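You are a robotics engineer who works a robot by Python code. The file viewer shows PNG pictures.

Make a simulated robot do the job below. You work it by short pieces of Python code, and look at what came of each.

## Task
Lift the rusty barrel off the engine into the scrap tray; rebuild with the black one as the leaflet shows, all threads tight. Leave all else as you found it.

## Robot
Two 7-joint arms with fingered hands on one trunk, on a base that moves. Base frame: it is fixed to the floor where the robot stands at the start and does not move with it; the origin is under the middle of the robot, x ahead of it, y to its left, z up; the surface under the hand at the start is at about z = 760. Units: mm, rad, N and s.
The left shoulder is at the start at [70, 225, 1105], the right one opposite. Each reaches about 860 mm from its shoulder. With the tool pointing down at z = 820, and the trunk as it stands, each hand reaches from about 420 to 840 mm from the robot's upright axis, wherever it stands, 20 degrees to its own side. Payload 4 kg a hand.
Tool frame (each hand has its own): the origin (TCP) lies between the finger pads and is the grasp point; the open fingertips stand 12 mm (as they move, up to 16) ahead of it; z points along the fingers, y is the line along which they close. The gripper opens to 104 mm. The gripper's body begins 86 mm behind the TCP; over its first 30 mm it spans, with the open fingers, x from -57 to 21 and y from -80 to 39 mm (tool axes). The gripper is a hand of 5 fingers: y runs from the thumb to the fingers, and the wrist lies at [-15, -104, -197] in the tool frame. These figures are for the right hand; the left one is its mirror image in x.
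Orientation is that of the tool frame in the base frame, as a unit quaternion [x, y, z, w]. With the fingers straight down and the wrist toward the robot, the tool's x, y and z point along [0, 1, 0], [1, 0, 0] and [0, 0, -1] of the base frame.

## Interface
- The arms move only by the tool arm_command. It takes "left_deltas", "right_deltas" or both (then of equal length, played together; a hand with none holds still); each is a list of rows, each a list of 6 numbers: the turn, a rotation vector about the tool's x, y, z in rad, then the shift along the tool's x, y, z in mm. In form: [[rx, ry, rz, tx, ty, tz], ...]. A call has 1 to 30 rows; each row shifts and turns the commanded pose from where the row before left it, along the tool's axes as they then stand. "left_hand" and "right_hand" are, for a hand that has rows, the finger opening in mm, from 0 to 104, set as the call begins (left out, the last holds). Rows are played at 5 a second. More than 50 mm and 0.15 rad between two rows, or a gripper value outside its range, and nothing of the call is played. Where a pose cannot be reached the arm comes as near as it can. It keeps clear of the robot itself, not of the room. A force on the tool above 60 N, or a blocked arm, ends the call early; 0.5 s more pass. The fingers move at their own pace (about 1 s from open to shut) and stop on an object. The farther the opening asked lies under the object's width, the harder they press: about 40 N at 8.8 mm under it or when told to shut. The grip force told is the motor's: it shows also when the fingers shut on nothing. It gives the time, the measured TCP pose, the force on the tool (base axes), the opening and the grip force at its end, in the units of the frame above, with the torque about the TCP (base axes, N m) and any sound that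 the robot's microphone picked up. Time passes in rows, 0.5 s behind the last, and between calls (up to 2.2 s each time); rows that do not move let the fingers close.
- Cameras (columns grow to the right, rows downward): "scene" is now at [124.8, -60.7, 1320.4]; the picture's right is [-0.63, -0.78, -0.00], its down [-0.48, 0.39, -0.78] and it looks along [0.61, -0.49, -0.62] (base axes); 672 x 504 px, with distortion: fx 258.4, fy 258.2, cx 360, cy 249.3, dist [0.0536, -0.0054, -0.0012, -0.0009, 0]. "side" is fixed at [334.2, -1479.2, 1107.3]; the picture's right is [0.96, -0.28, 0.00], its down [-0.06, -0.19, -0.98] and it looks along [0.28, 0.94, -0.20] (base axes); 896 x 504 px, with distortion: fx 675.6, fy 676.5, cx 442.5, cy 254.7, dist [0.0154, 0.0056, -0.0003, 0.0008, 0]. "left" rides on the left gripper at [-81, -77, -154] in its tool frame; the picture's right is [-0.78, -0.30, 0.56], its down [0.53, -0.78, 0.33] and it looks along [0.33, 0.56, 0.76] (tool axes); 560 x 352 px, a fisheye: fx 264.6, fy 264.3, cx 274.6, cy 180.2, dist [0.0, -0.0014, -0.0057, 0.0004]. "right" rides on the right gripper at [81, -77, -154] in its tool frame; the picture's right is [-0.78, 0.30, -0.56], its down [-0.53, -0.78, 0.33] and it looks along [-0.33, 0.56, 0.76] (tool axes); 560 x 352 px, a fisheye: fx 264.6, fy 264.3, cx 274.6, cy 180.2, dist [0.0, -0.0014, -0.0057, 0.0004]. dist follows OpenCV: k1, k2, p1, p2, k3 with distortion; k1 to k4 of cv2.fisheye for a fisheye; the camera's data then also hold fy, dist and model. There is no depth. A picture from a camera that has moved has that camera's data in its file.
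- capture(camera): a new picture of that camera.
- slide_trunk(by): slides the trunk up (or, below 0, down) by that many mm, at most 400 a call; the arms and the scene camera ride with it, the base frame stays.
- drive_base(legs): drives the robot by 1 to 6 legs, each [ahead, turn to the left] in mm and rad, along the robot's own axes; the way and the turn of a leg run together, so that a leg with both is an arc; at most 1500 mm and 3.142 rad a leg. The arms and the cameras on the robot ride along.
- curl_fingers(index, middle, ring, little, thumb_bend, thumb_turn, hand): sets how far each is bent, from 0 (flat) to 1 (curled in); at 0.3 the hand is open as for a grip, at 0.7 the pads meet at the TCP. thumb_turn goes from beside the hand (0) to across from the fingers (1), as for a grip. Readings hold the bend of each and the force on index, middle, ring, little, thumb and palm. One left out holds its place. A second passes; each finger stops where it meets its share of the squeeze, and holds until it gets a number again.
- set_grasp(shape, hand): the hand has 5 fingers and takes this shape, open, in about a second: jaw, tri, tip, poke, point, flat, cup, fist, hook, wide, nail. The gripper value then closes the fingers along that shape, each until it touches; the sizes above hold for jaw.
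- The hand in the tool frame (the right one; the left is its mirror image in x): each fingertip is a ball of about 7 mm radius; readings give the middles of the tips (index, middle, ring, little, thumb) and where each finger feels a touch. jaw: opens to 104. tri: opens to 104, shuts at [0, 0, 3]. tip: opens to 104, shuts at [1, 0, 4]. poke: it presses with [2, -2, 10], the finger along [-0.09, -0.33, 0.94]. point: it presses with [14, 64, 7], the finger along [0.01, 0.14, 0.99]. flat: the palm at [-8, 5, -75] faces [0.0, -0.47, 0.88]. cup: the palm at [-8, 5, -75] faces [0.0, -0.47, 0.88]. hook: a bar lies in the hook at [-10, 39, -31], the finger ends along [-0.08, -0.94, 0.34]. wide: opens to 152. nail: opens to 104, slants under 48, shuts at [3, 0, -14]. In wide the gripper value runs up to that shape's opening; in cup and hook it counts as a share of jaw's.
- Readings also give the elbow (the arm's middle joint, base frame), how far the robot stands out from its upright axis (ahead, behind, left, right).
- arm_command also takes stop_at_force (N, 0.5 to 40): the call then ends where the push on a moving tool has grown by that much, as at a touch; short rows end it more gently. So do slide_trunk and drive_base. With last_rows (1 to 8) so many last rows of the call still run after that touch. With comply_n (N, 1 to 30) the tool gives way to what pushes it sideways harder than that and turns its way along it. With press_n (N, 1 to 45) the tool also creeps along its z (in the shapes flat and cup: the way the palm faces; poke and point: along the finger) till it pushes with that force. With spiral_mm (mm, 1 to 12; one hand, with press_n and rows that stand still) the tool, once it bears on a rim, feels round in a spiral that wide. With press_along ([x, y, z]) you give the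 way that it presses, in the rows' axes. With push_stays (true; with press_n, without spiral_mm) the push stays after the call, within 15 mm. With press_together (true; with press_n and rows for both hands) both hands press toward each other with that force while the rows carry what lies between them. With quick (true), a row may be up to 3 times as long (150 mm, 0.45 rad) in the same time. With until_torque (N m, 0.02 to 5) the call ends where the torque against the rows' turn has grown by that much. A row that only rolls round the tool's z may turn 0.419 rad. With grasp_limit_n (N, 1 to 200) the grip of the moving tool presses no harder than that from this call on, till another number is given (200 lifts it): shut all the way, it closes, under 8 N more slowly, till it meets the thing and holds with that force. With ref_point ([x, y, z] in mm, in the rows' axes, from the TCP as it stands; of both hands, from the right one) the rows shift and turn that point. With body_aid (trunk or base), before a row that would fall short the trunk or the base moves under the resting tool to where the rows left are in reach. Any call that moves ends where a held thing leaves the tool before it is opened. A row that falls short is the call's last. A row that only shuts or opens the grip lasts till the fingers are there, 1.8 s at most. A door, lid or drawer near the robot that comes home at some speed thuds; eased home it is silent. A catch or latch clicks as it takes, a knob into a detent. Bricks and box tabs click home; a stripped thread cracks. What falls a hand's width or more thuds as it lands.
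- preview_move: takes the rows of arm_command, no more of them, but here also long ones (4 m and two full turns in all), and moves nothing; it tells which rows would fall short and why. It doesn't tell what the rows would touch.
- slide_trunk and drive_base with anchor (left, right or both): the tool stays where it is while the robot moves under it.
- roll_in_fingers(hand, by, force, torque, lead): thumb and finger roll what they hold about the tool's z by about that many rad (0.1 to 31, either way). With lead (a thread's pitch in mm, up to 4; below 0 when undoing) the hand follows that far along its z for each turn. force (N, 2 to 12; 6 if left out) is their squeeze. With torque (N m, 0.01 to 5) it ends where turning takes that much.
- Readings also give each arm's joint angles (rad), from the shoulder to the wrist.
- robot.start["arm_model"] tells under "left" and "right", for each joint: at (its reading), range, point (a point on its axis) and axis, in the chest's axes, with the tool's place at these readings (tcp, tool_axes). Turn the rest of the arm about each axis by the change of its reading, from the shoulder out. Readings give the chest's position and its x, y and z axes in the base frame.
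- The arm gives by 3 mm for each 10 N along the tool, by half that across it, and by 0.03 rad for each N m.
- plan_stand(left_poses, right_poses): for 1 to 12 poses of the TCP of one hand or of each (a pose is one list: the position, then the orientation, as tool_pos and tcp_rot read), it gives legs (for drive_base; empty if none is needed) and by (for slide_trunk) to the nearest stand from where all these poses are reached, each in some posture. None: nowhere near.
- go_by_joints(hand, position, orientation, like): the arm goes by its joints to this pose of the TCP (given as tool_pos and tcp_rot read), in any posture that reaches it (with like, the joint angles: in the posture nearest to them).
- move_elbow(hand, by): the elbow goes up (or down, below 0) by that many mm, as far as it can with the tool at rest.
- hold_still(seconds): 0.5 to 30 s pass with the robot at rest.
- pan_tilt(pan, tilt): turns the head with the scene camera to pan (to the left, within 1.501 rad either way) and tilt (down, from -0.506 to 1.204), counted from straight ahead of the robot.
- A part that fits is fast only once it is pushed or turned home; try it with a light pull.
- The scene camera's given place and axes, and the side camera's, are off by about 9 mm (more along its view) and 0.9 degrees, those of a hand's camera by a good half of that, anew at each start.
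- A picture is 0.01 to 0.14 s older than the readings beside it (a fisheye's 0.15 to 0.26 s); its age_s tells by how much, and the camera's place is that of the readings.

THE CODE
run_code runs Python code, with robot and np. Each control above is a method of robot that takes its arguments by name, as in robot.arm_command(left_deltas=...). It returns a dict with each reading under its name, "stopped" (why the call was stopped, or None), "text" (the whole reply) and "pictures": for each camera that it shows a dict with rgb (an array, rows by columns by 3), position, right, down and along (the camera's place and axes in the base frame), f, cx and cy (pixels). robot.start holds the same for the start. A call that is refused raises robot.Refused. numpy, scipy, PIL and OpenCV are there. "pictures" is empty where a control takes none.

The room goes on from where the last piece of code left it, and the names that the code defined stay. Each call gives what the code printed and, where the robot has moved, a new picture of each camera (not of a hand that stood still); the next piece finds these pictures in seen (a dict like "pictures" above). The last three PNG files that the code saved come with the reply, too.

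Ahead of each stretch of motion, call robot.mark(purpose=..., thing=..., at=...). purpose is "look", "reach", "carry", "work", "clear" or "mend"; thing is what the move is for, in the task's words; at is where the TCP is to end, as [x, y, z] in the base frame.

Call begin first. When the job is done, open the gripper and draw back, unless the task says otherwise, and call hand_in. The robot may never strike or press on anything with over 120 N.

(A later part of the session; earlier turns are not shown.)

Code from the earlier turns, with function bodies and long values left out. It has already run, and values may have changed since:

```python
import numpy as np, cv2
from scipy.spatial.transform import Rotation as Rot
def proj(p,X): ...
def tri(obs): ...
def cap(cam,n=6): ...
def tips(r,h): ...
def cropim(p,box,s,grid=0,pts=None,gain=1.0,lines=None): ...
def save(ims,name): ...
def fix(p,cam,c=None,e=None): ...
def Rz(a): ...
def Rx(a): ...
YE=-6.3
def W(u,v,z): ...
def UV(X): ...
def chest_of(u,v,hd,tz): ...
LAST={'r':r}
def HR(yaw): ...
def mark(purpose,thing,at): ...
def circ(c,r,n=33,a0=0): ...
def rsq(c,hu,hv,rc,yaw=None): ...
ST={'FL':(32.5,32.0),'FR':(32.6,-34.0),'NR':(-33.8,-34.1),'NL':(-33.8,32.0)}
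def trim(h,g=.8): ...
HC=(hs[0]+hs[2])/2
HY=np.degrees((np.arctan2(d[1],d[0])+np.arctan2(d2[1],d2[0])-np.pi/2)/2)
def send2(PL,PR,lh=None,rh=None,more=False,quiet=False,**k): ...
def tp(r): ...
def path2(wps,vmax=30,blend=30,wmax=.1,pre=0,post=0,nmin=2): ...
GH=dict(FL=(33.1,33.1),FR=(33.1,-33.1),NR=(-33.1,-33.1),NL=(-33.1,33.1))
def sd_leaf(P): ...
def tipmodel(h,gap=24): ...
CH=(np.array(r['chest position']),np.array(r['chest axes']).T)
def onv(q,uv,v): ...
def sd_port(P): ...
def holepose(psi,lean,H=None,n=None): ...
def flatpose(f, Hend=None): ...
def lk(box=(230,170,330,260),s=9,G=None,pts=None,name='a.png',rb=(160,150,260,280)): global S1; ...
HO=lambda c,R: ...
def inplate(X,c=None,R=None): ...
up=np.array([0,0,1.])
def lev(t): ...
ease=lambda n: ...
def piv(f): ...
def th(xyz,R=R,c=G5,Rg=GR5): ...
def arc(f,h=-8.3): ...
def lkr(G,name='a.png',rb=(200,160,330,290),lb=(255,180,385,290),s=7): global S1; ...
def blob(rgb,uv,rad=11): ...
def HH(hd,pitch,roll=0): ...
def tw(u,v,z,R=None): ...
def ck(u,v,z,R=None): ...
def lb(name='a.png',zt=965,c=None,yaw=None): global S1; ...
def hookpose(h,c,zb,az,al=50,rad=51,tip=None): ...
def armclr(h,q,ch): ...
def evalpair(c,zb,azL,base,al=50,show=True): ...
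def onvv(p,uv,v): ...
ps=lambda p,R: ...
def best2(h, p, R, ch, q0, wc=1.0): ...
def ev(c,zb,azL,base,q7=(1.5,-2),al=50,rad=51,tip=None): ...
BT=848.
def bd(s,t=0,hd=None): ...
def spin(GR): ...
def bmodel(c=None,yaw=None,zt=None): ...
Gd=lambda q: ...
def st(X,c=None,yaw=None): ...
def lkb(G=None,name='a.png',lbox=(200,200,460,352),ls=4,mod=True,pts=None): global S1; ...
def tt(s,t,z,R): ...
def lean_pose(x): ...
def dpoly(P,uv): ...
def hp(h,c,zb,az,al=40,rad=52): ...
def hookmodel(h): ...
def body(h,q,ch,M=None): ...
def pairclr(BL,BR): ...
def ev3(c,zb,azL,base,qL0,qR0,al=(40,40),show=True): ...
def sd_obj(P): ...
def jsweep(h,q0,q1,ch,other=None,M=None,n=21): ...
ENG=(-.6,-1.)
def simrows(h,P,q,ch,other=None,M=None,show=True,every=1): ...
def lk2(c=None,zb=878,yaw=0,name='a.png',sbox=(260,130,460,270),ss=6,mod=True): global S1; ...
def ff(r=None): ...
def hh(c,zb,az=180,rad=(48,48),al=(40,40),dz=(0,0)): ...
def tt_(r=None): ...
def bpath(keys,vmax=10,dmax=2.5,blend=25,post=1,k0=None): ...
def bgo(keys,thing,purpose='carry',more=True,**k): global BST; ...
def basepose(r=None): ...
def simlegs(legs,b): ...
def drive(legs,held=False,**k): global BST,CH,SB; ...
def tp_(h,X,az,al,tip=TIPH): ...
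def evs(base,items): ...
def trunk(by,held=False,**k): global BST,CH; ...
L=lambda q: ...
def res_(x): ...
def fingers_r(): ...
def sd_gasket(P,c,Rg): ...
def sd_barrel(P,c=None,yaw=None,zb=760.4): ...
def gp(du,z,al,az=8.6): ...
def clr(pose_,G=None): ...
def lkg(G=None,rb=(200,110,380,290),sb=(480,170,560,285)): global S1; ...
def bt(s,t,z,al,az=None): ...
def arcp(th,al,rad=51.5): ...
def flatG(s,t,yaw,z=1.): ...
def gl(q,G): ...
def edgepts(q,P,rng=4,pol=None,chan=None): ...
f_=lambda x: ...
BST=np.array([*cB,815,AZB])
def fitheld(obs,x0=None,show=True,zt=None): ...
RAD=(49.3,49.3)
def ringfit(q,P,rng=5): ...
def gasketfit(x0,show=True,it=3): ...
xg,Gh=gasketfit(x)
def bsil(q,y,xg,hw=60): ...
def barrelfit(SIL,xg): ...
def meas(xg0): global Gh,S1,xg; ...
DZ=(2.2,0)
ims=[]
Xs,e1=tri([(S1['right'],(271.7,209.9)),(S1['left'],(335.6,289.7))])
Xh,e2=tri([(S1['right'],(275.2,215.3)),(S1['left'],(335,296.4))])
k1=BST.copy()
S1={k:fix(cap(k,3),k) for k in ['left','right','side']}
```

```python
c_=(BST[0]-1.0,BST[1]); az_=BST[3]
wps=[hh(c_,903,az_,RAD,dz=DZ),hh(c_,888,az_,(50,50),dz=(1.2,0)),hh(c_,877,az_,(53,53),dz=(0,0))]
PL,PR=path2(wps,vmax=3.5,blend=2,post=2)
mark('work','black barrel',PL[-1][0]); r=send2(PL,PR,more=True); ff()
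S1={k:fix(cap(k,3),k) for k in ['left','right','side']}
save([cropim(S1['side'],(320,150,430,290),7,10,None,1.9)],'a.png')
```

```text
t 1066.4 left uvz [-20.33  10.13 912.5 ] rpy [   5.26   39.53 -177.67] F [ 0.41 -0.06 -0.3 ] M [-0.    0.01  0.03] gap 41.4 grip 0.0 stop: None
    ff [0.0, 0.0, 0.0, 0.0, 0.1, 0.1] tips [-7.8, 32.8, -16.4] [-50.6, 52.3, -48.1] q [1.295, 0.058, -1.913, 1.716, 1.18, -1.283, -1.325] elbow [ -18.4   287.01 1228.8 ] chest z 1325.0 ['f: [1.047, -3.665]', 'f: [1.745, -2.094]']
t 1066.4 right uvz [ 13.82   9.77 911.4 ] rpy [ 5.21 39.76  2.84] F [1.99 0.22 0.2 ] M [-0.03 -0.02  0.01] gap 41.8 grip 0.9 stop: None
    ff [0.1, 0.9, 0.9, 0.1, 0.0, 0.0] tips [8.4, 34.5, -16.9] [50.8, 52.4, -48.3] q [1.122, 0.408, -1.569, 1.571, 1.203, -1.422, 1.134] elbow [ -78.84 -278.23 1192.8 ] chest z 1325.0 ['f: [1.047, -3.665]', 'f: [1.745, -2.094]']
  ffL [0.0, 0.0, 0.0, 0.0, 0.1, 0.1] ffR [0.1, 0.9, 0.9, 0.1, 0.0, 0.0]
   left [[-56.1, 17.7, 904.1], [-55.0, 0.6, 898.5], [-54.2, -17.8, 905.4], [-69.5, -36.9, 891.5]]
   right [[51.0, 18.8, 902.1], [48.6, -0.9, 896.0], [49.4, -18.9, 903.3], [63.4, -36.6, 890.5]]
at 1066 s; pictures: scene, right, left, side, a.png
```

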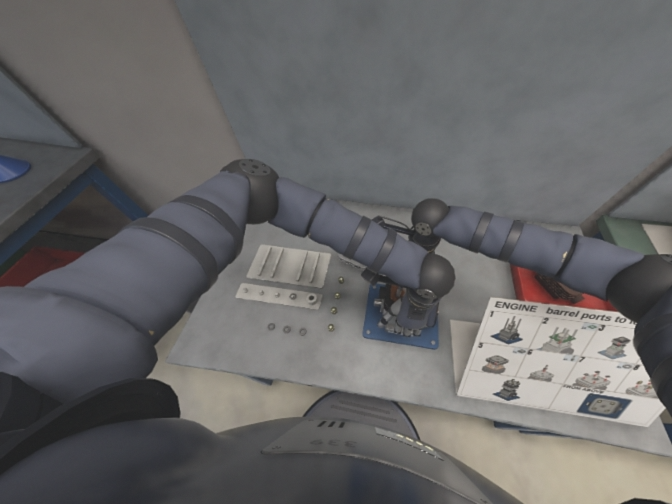

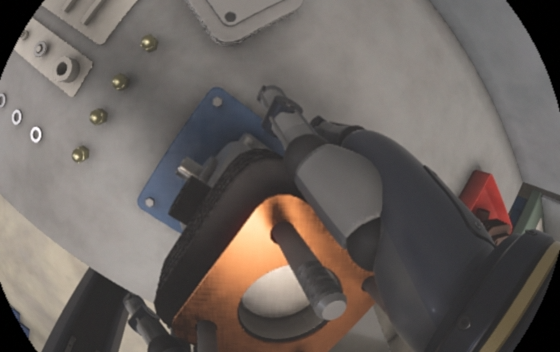

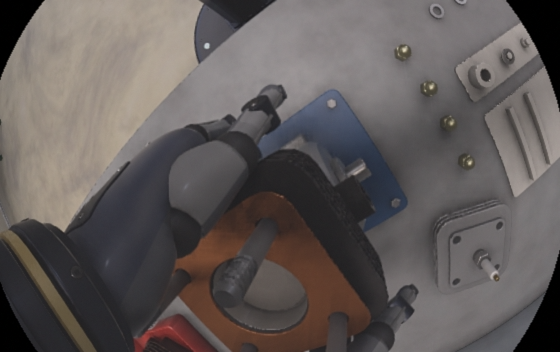

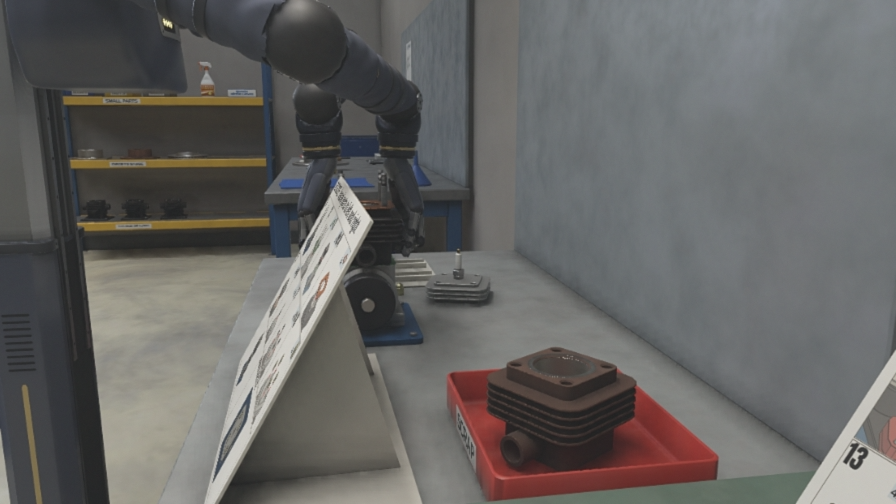

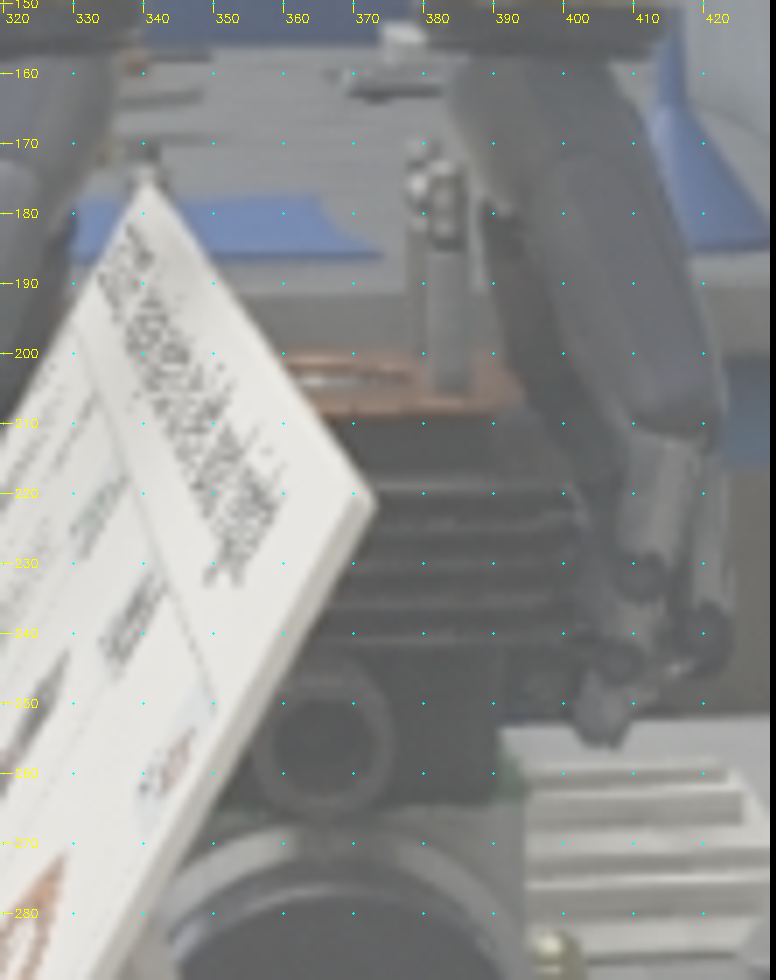

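```python
trim('left',1.); trim('right',1.)
PL,PR=path2([hh(ENG,876,180,(76,76)),hh(ENG,900,180,(80,80))],vmax=7,blend=4)
mark('clear','black barrel',PL[-1][0]); r=send2(PL,PR,stop_at_force=7); ff()
print(HC,HY,UV(HC) if np.size(HC)==3 else '')
```

```text
t 1069.0 left uvz [-45.01   9.51 935.3 ] rpy [   5.2    39.64 -178.12] F [-0.1   0.89  0.4 ] M [ 0.01  0.02 -0.03] gap 41.4 grip 0.1 stop: None
t 1069.0 right uvz [ 41.96   7.34 934.2 ] rpy [ 5.12 39.72  2.37] F [-0.07 -0.31 -0.3 ] M [-0.02  0.01  0.05] gap 41.8 grip 0.1 stop: None
  ffL [0.0, 0.0, 0.0, 0.0, 0.0, 0.0] ffR [0.0, 0.0, 0.1, 0.1, 0.0, 0.0]
   left [[-80.7, 17.3, 926.8], [-79.8, 0.2, 921.2], [-79.1, -18.2, 928.2], [-94.5, -37.1, 914.2]]
   right [[79.2, 16.1, 925.0], [76.7, -3.5, 918.9], [76.1, -21.4, 926.6], [91.2, -39.4, 913.4]]
[ 725.52 -259.18  799.5 ] -19.38710245341847 [189.17 153.1  799.5 ]
at 1069 s; pictures: scene, right, left, side
```

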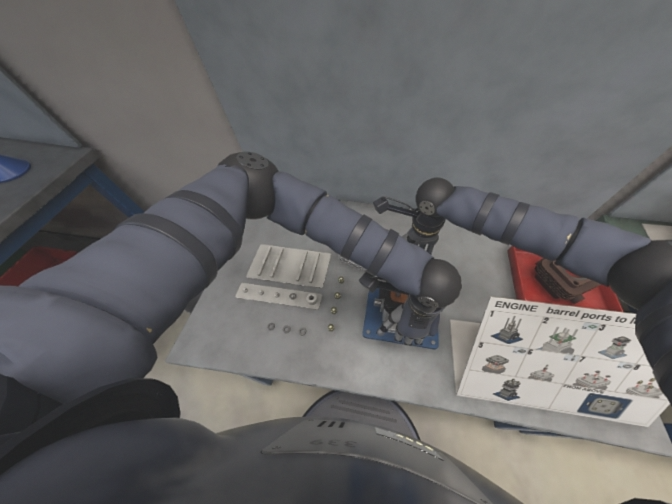

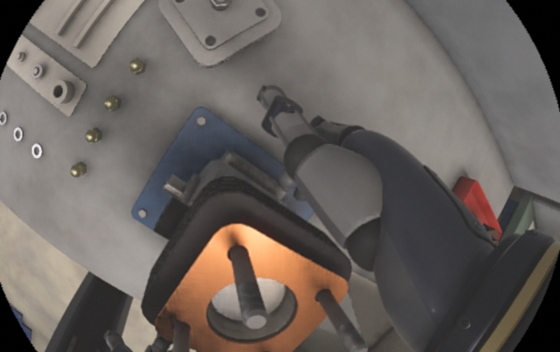

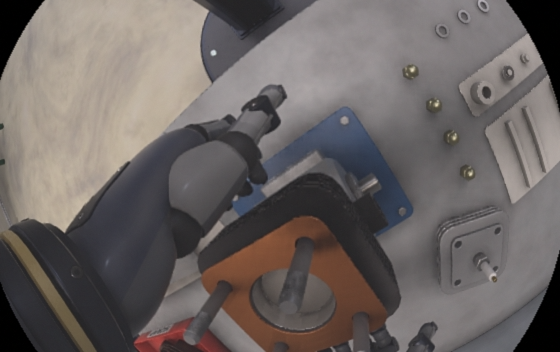

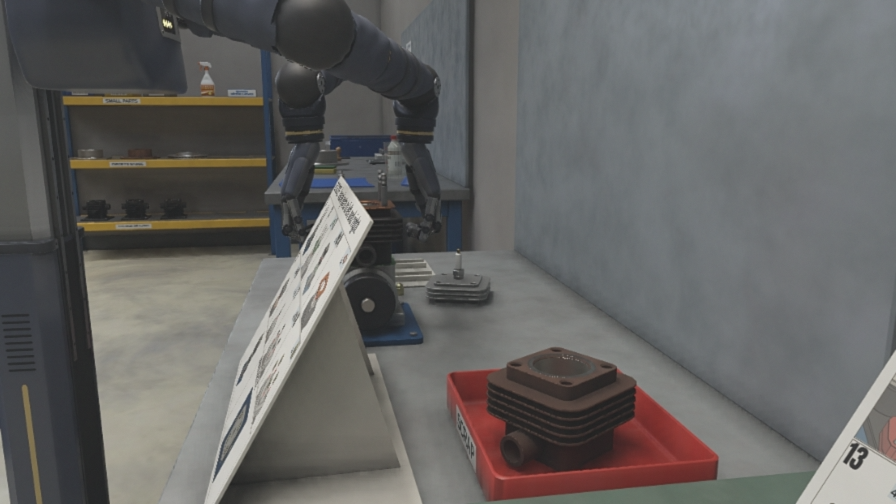

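```python
HCU=UV(HC)[:2]; AZH=180+HY
wps=[hh((0,70),920,180,(86,86)),hh((12,135),932,173,(86,86)),hh((HCU[0]-125,HCU[1]+5),940,AZH,(86,86))]
PL,PR=path2(wps,vmax=24,blend=30,wmax=.08); r=LAST['r']
QR=simrows('right',PR,r['right_joint angles'],CH); QL=simrows('left',PL,r['left_joint angles'],CH,[body('right',q,CH) for q in QR]); print(len(PL))
ch2=chest_of(-288,69.5,-2.4,145)
for h,q in (('left',QL[-1]),('right',QR[-1])):
    simrows(h,[hookpose(h,HCU,z_,AZH+(0 if h=='left' else 180),40,rd,(-10,41,3)) for z_,rd in ((850,86),(800,70),(740,66),(740,51))],q,ch2)
```

```text
right {'bench': (118, 0), 'black': (174, 10), 'head': (88, 9), 'wall': (224, 10), 'engine': (11, 0), 'leaf': (119, 0)} err 0.0 margin 0.34 [ 1.27 -0.07 -1.47  0.95  1.3  -1.5   1.31]
left {'bench': (118, 0), 'black': (282, 10), 'head': (204, 10), 'wall': (384, 1), 'engine': (11, 0), 'leaf': (106, 0), 'other': (82, 0)} err 0.0 margin 0.32 [ 1.54  0.66 -1.99  2.12  1.25 -1.19 -1.9 ]
11
left {'bench': (-24, 2), 'black': (118, 3), 'head': (-8, 3), 'wall': (243, 3), 'engine': (91, 1), 'leaf': (294, 2)} err 0.0 margin 0.37 [ 1.34  0.54 -2.06  1.82  1.13 -1.03 -1.97]
right {'bench': (-24, 2), 'black': (89, 3), 'head': (-8, 3), 'wall': (94, 0), 'engine': (46, 2), 'leaf': (59, 3)} err 0.0 margin 0.24 [ 1.1  -0.14 -1.55  0.8   1.22 -1.32  1.27]
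at 1069 s; pictures: none, as the robot has not moved
```

```python
mark('reach','cylinder head',PL[-1][0]); r=send2(PL,PR)
for h in ('left','right'): r=robot.curl_fingers(index=.44,middle=.45,ring=.42,hand=h); LAST['r']=r
mark('reach','cylinder head',W(140,175,900))
r=drive([[125.,0.]]); tt_()
r=trunk(-75.); tt_()
S1={k:fix(cap(k,4),k) for k in ['left','right','side']}
def hmodel(c,yaw,zb):
    C=W(c[0],c[1],zb); Ry_=Rz(YE+yaw)
    return [rsq(C+39*up,43,43,10,YE+yaw),rsq(C+34*up,57.5,57.5,20,YE+yaw)]+[circ(C+39*up+Ry_@np.r_[GH[k],0],6,13) for k in GH]
save([cropim(S1[c],b_,4,20,None,1.4,[proj(S1[c],l) for l in hmodel(HCU,HY,760.4)]) for c,b_ in (('left',(200,130,420,330)),('right',(130,130,350,330)))],'a.png')
save([cropim(S1['side'],(390,130,540,310),6,10,None,1.4)],'b.png')
```

```text
t 1071.7 left uvz [ 19.53 185.86 974.1 ] rpy [  5.3   39.25 162.4 ] F [-0.03  0.3  -0.8 ] M [ 0.02  0.02 -0.01] gap 41.4 grip 0.1 stop: None
t 1071.7 right uvz [113.67 150.58 974.3 ] rpy [  4.84  40.09 -16.99] F [-0.43 -0.65 -0.1 ] M [0.01 0.   0.  ] gap 41.8 grip 0.2 stop: None
base [-284.5   73.4   -2.4] stop None
t 1075.7 left uvz [145.14 179.   975.  ] rpy [  5.25  39.76 162.36] F [-0.52 -0.76  0.2 ] M [ 0.02 -0.04 -0.02] gap 54.8 grip 0.1 stop: None
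    ff [0.1, 0.0, 0.0, 0.0, 0.0, 0.1] tips [-5.6, 40.6, 4.7] [-51.3, 52.5, -47.7] q [1.538, 0.653, -1.991, 2.101, 1.264, -1.192, -1.922] elbow [  70.75  468.29 1308.6 ] chest z 1324.4 []
t 1075.7 right uvz [236.88 146.37 977.2 ] rpy [  4.81  39.83 -16.91] F [-0.19 -0.12  0.1 ] M [-0.02 -0.05 -0.01] gap 54.3 grip 0.0 stop: None
    ff [0.1, 0.0, 0.0, 0.1, 0.0, 0.0] tips [5.4, 41.0, 4.1] [50.8, 52.4, -48.3] q [1.257, -0.073, -1.463, 0.927, 1.295, -1.506, 1.279] elbow [  86.94 -124.01 1224.4 ] chest z 1324.4 []
  tool left [[-5.6, 40.6, 4.7], [11.3, 39.7, 4.1], [27.2, 44.2, 0.2], [47.3, 52.0, -15.8]]
  tool right [[5.4, 41.0, 4.1], [-11.5, 39.3, 3.9], [-26.8, 44.1, -0.1], [-46.6, 51.1, -16.0]]
t 1077.2 left uvz [147.93 178.31 899.4 ] rpy [  5.32  39.43 162.48] F [ 1.36  0.45 -0.3 ] M [ 0.02  0.03 -0.01] gap 54.8 grip 0.0 stop: None
    ff [0.0, 0.1, 0.0, 0.1, 0.0, 0.0] tips [-5.6, 40.6, 4.7] [-51.3, 52.5, -47.7] q [1.534, 0.649, -1.993, 2.098, 1.26, -1.189, -1.92] elbow [  71.1   468.73 1233.9 ] chest z 1251.7 []
t 1077.2 right uvz [238.76 145.68 900.  ] rpy [  4.99  39.99 -16.84] F [0.86 0.4  0.  ] M [ 0.   -0.01  0.03] gap 54.3 grip 0.1 stop: None
    ff [0.0, 0.0, 0.1, 0.0, 0.0, 0.1] tips [5.4, 41.0, 4.1] [50.8, 52.4, -48.3] q [1.255, -0.075, -1.464, 0.922, 1.293, -1.504, 1.278] elbow [  88.47 -126.06 1153.7 ] chest z 1251.7 []
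  tool left [[-5.6, 40.6, 4.7], [11.3, 39.7, 4.1], [27.2, 44.2, 0.2], [47.3, 52.0, -15.8]]
  tool right [[5.4, 41.0, 4.1], [-11.5, 39.3, 3.9], [-26.8, 44.1, -0.1], [-46.6, 51.1, -16.0]]
at 1077 s; pictures: scene, right, left, side, a.png, b.png
```

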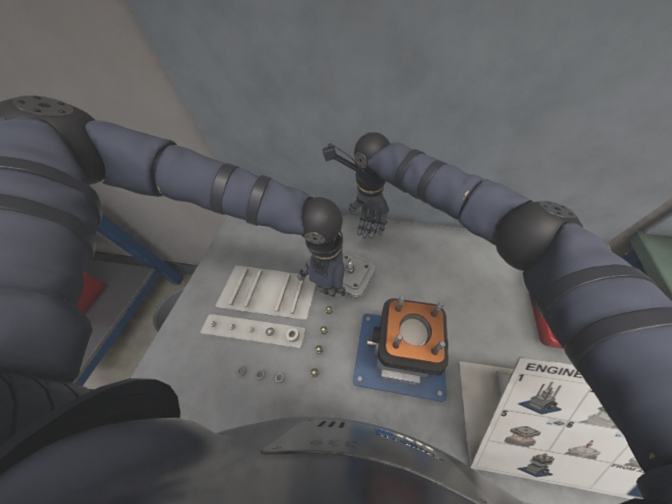

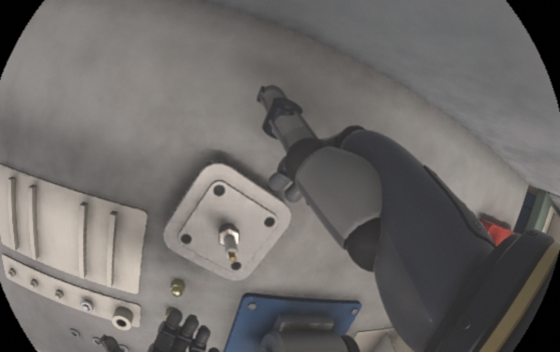

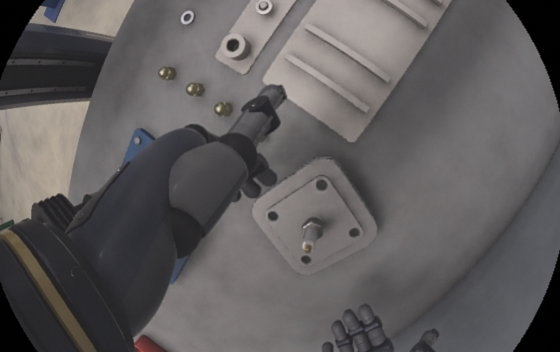

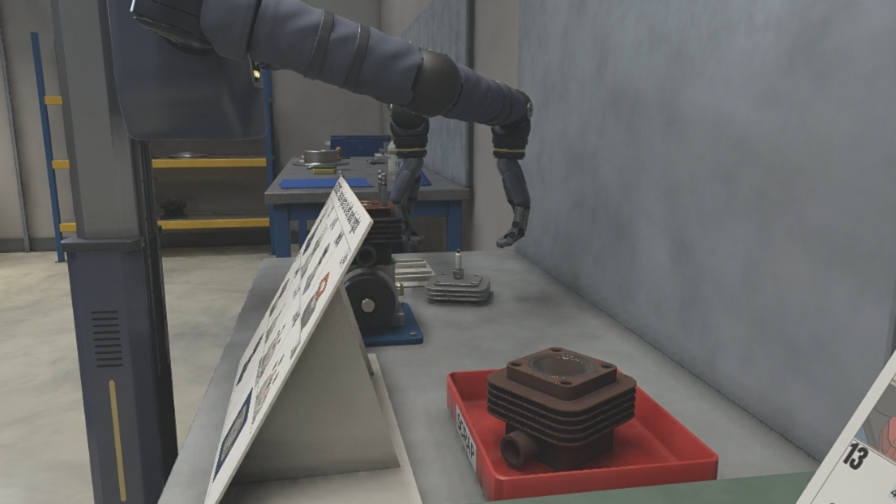

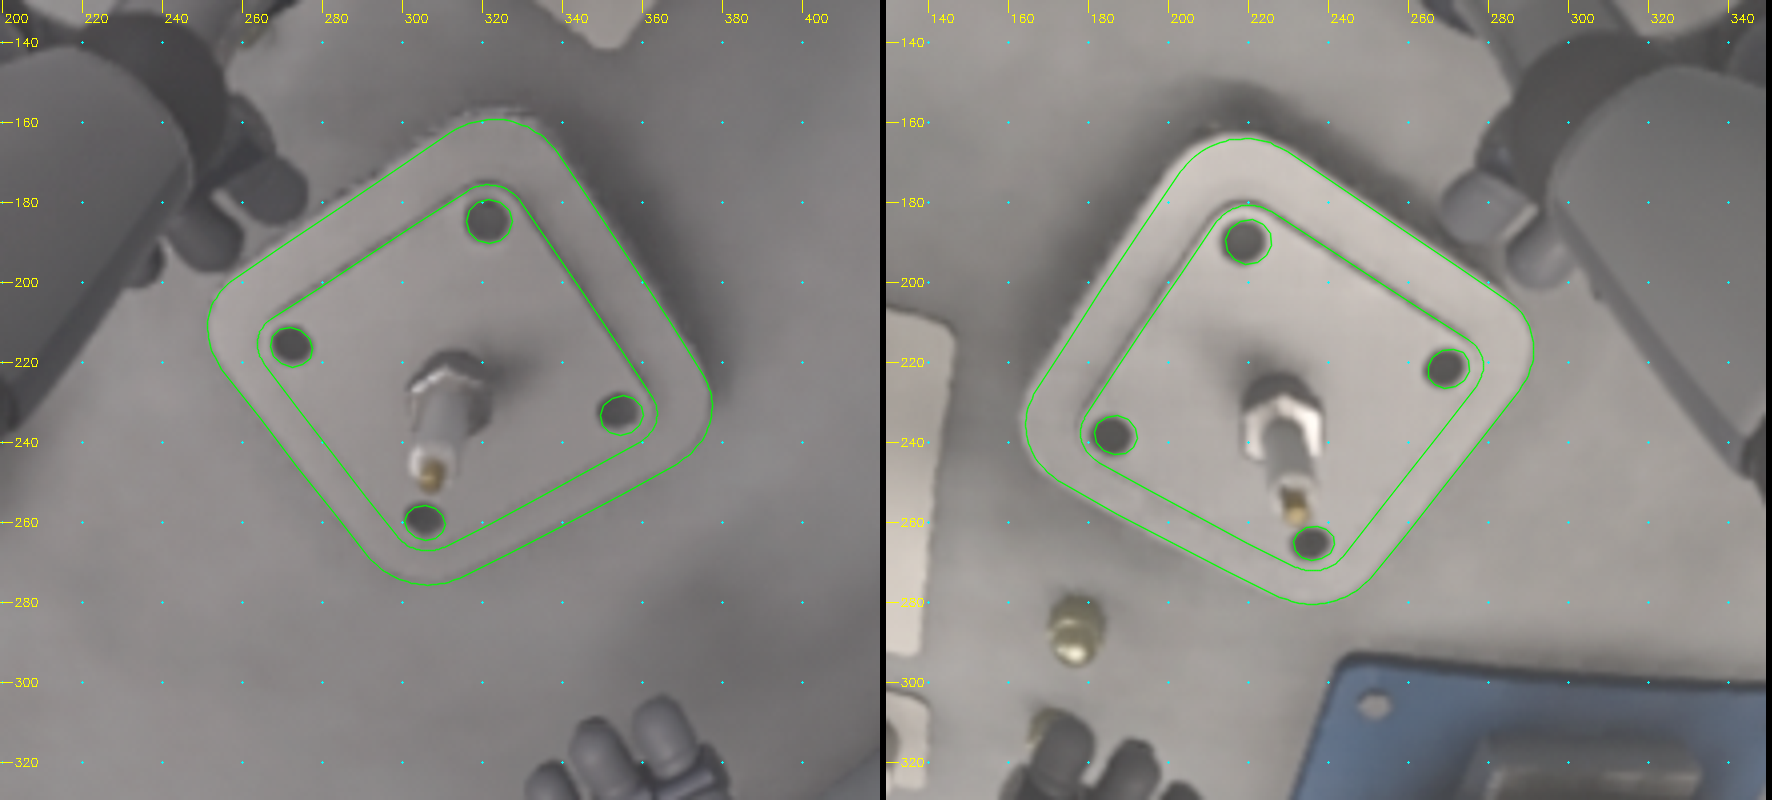

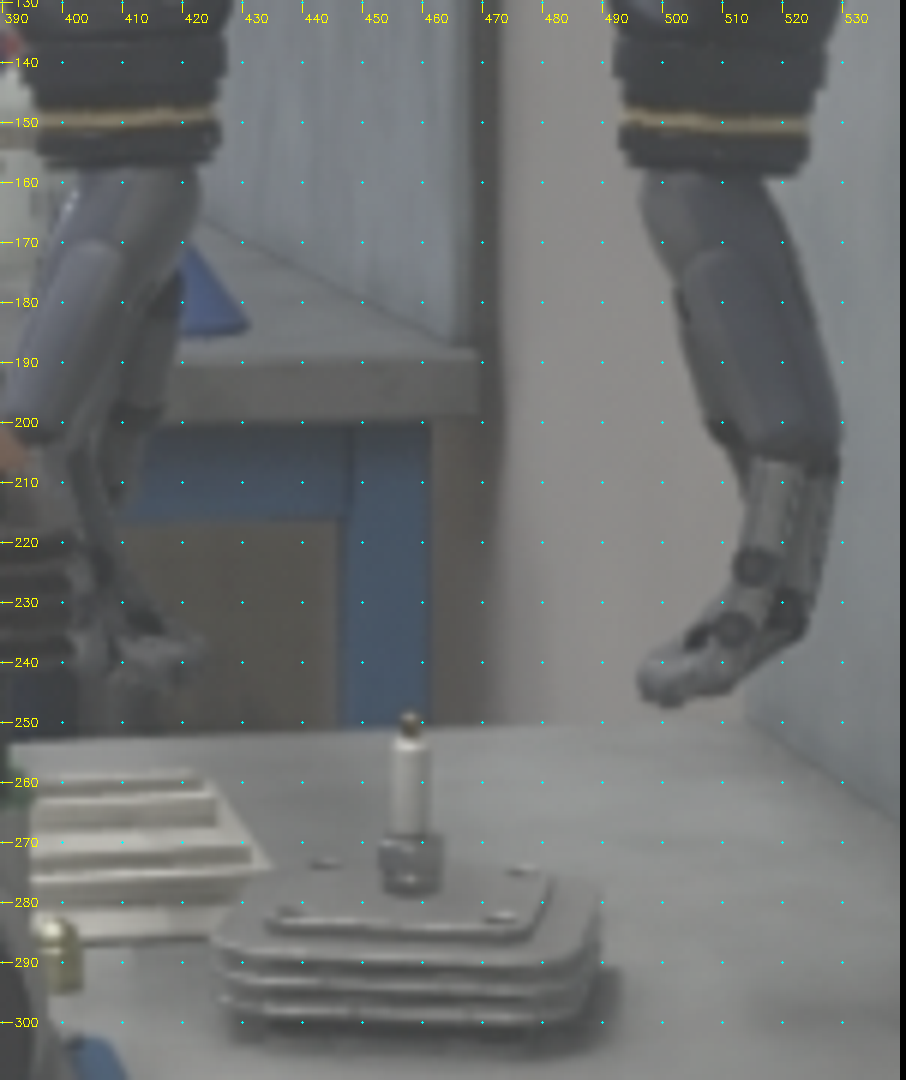

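```python
for h in ('left','right'): r=robot.curl_fingers(middle=.435,little=.3,hand=h); LAST['r']=r
tt_(); trim('left',1.); trim('right',1.)
def hq(h,c,zc,az,rad,al=40):
    """fingertips level and parallel to the side at azimuth az; zc = height of the tip centres"""
    T=np.array(TF[h]); R=HR(az)@Rx(al); v=R@(T[0]-T[2]); v/=np.linalg.norm(v); x=R[:,0]*np.sign(R[:,0]@v); ax=np.cross(v,x); R=Rot.from_rotvec(ax/np.linalg.norm(ax)*np.arcsin(np.linalg.norm(ax))).as_matrix()@R
    a=np.radians(az); return W(c[0]+rad*np.cos(a),c[1]+rad*np.sin(a),zc)-R@((T[0]+T[2])/2),R
TF={h:r[h+'_fingertips'] for h in ('left','right')}
def h2(c,zc,az,rad,dz=(0,0),al=40): return hq('left',c,zc+dz[0],az,rad[0],al),hq('right',c,zc+dz[1],az+180,rad[1],al)
def ffh(c=None,yaw=None):
    r=LAST['r']; print('  ffL',r['left_finger forces'],'ffR',r['right_finger forces'])
    for h in ('left','right'): print('  ',h,[list(np.round(st(t,HCU if c is None else np.array(c),HY if yaw is None else yaw)+[0,0,BT],1)) for t in tips(r,h)[:4]])
PL,PR=path2([h2(HCU,815,AZH,(69,70)),h2(HCU,782,AZH,(67.5,68)),h2(HCU,770,AZH,(66,66))],vmax=14,blend=10,post=1)
mark('reach','cylinder head',PL[-1][0]); r=send2(PL,PR,stop_at_force=4,more=True); ffh()
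def lkh(c=None,yaw=None,zb=760.4,sb=(390,220,530,315)):
    global S1
    S1={k:fix(cap(k,4),k) for k in ['left','right','side']}; M=hmodel(HCU if c is None else c,HY if yaw is None else yaw,zb)
    save([cropim(S1[c_],b_,4,20,None,1.4,[proj(S1[c_],l) for l in M]) for c_,b_ in (('left',(180,110,400,330)),('right',(150,110,370,330)))],'a.png')
    save([cropim(S1['side'],sb,9,10,None,1.4)],'b.png')
lkh()
```

```text
tool left [[-5.6, 40.6, 4.7], [11.2, 41.3, 3.4], [27.2, 44.2, 0.2], [45.7, 53.1, -16.7]]
  tool right [[5.4, 41.0, 4.1], [-11.2, 41.9, 4.5], [-26.8, 44.1, -0.1], [-46.6, 54.4, -17.7]]
t 1084.0 left uvz [156.53 180.66 799.1 ] rpy [  2.5   39.77 170.6 ] F [ 0.24 -0.38  0.3 ] M [ 0.01 -0.01  0.  ] gap 54.8 grip 0.1 stop: None
    ff [0.0, 0.0, 0.0, 0.0, 0.0, 0.1] tips [-5.6, 40.6, 4.7] [-51.3, 52.5, -47.7] q [1.321, 0.534, -2.047, 1.864, 1.082, -1.107, -1.749] elbow [  78.85  434.07 1171.  ] chest z 1251.6 ['f: [2.269, -3.142]', 'f: [0.349, -1.571]']
t 1084.0 right uvz [227.46 153.28 801.5 ] rpy [  7.63  39.78 -23.93] F [ 0.53 -0.24 -0.3 ] M [-0.02 -0.04  0.02] gap 54.5 grip 0.3 stop: None
    ff [0.1, 1.0, 0.1, 0.0, 0.1, 0.0] tips [5.4, 41.0, 4.1] [50.8, 52.4, -48.3] q [1.079, -0.099, -1.489, 0.826, 1.182, -1.318, 1.381] elbow [  66.02 -115.86 1098.9 ] chest z 1251.6 ['f: [2.269, -3.142]', 'f: [0.349, -1.571]']
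  ffL [0.0, 0.0, 0.0, 0.0, 0.0, 0.1] ffR [0.1, 1.0, 0.1, 0.0, 0.1, 0.0]
   left [[-68.9, 16.9, 769.7], [-67.3, 0.1, 769.7], [-68.8, -16.4, 769.7], [-85.9, -39.9, 775.8]]
   right [[65.2, 15.2, 772.0], [63.5, -1.2, 769.1], [65.8, -17.4, 772.2], [82.4, -41.2, 778.2]]
at 1084 s; pictures: scene, right, left, side, a.png, b.png
```

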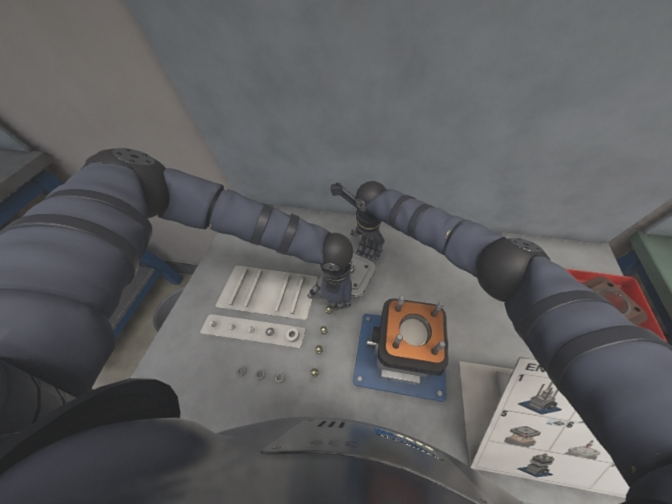

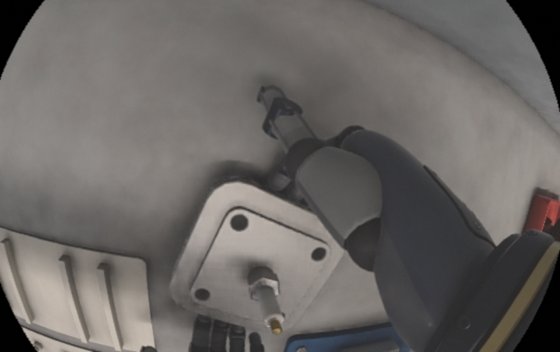

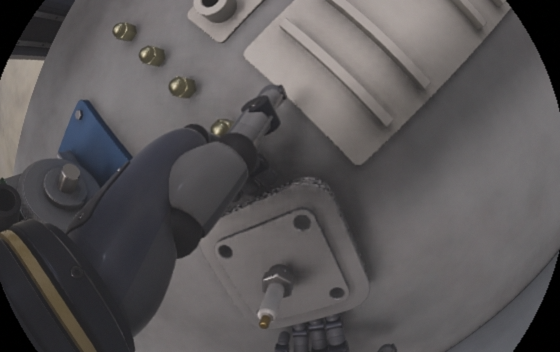

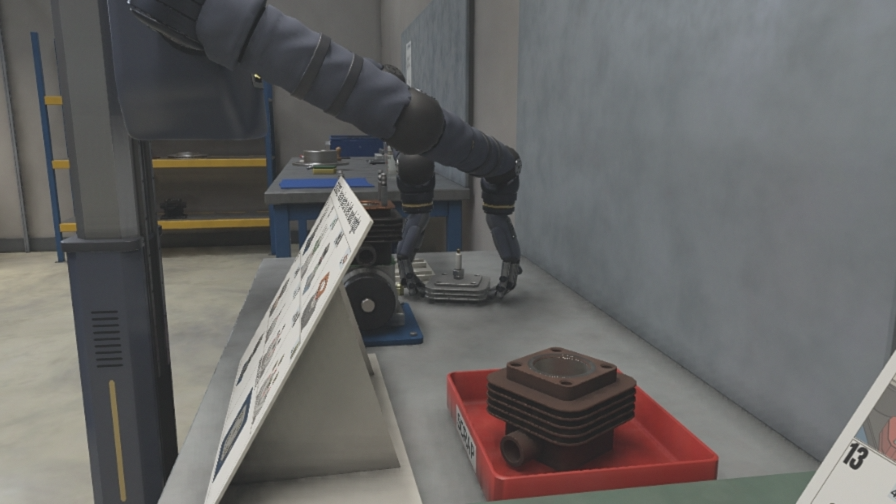

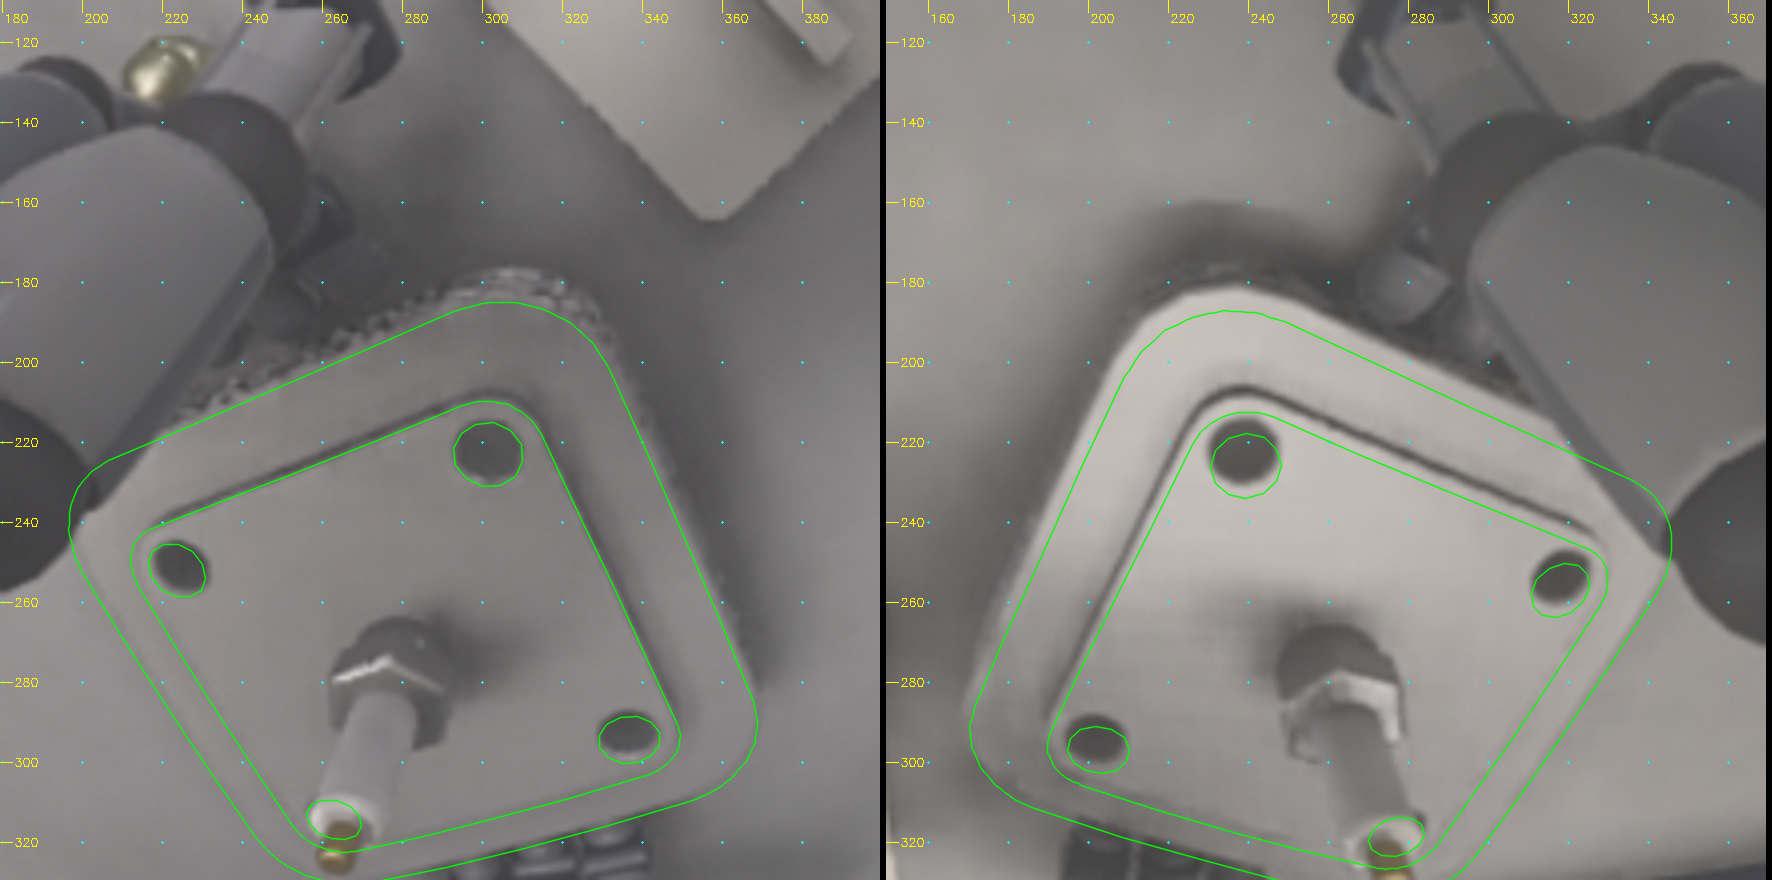

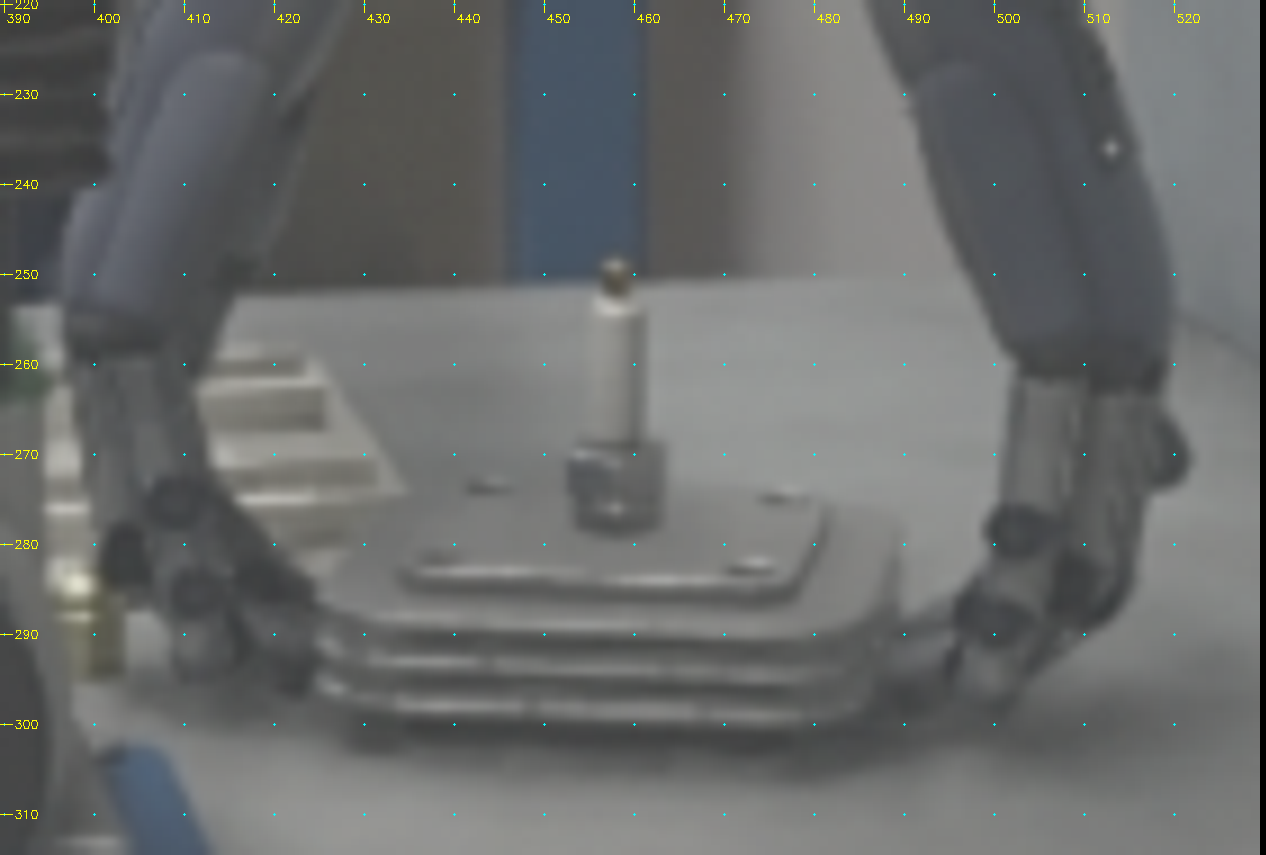

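```python
import inspect
from PIL import Image
ims={c:robot.capture(camera=c)['pictures'][c] for c in ('scene','side','left','right')}
a=np.zeros((504+352*2//1,1568,3),np.uint8)
a[:504,:672]=ims['scene']['rgb']; a[:504,672:]=ims['side']['rgb']
Image.fromarray(a[:504]).save('a.png')
b=np.hstack([ims['left']['rgb'],ims['right']['rgb']])
Image.fromarray(b).resize((1680,528),Image.LANCZOS).save('b.png')
ffh()
```

```text
ffL [0.0, 0.0, 0.0, 0.0, 0.0, 0.1] ffR [0.1, 1.0, 0.1, 0.0, 0.1, 0.0]
   left [[-68.9, 16.9, 769.7], [-67.3, 0.1, 769.7], [-68.8, -16.4, 769.7], [-85.9, -39.9, 775.8]]
   right [[65.2, 15.2, 772.0], [63.5, -1.2, 769.1], [65.8, -17.4, 772.2], [82.4, -41.2, 778.2]]
at 1084 s; pictures: a.png, b.png
```

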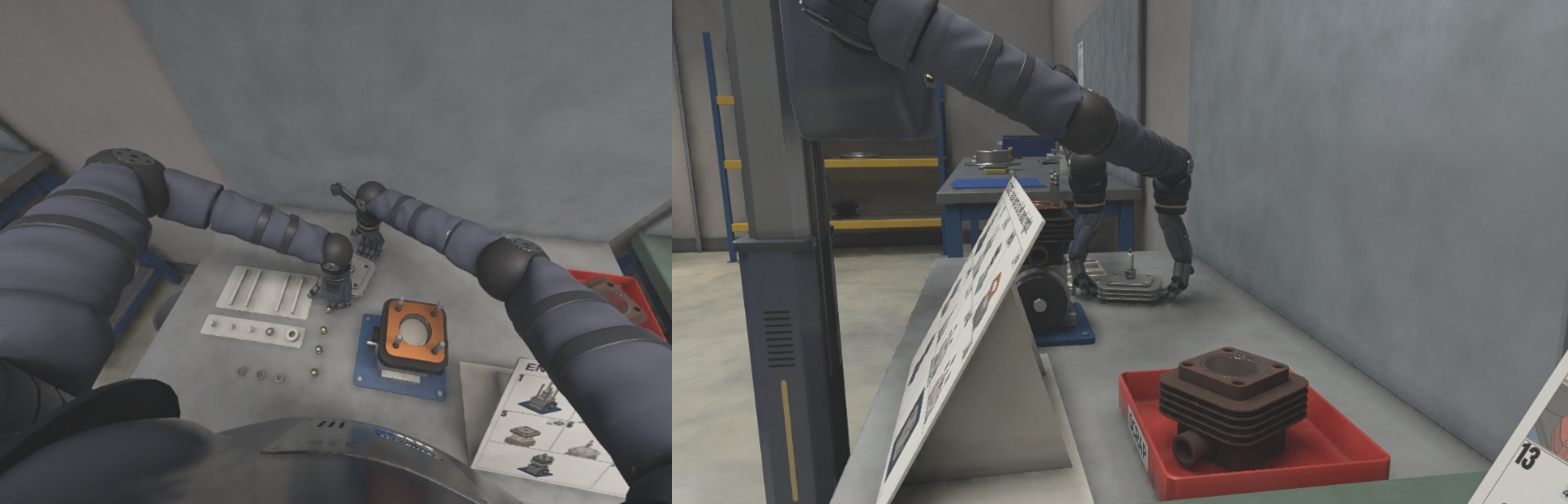

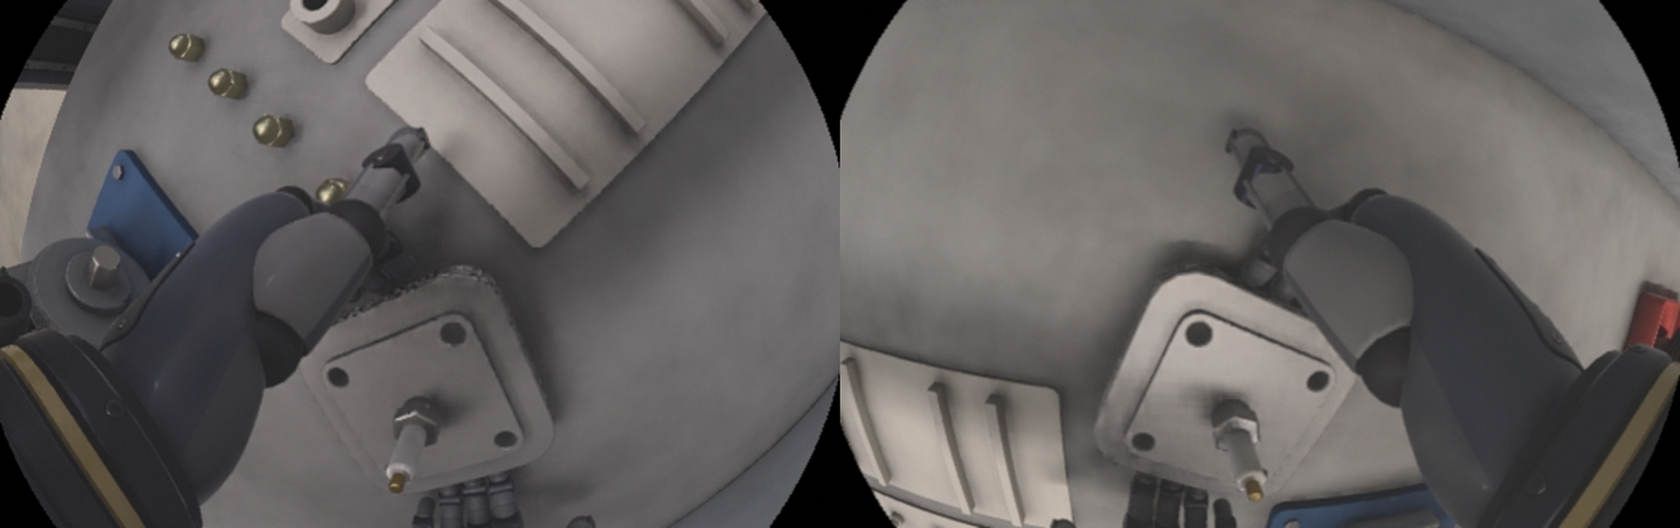

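```python
lkh()
r=LAST['r']; print({k:v for k,v in r.items() if k not in('pictures','text')})
```

```text
{'stopped': None, 'time_s': 1084.0, 'left_tool_pos': [696.1, -228.2, 799.1], 'left_tcp_rot': [-0.562, 0.754, -0.261, 0.219], 'left_ft_force': [0.2, -0.4, 0.3], 'left_moment': [0.01, -0.01, 0.0], 'left_finger_gap': 54.8, 'left_gripper_force': 0.1, 'left_shape': 'fingers', 'left_bend': [0.44, 0.43, 0.42, 0.32, 0.34, 0.11], 'left_finger forces': [0.0, 0.0, 0.0, 0.0, 0.0, 0.1], 'left_fingertips': [[-5.6, 40.6, 4.7], [11.2, 41.3, 3.4], [27.2, 44.2, 0.2], [47.2, 55.8, -18.4], [-51.3, 52.5, -47.7]], 'left_joint angles': [1.321, 0.534, -2.047, 1.864, 1.082, -1.107, -1.749], 'left_elbow': [646.7, 32.2, 1171.0], 'right_tool_pos': [763.6, -263.2, 801.5], 'right_tcp_rot': [0.825, 0.448, -0.15, -0.311], 'right_ft_force': [0.5, -0.3, -0.3], 'right_moment': [-0.02, -0.04, 0.02], 'right_finger_gap': 54.5, 'right_gripper_force': 0.3, 'right_shape': 'fingers', 'right_bend': [0.44, 0.42, 0.42, 0.32, 0.34, 0.15], 'right_finger forces': [0.1, 1.0, 0.1, 0.0, 0.1, 0.0], 'right_fingertips': [[5.4, 41.0, 4.1], [-11.1, 43.0, 5.6], [-26.8, 44.1, -0.1], [-47.8, 54.8, -17.9], [50.8, 52.4, -48.3]], 'right_touch': [None, [-11.4, 38.2, 7.1], None, None, None], 'right_joint angles': [1.079, -0.099, -1.489, 0.826, 1.182, -1.318, 1.381], 'right_elbow': [573.6, -513.0, 1098.9], "left joints allow a turn about the tool's z of": [2.269, -3.142], "right joints allow a turn about the tool's z of": [0.349, -1.571], 'trunk travel left (down, up)': [-744.0, 196.0], 'robot x, y, heading': [246.0, -286.4, -0.152], 'stands out': [608.0, 270.0, 452.0, 308.0], 'chest position': [244.1, -288.9, 1251.6], 'chest axes': [[0.989, -0.1479, -0.0003], [0.1479, 0.989, 0.0], [0.0003, -0.0001, 1.0]], 'head pan, tilt': [0.201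, 0.998]}
at 1084 s; pictures: a.png, b.png
```

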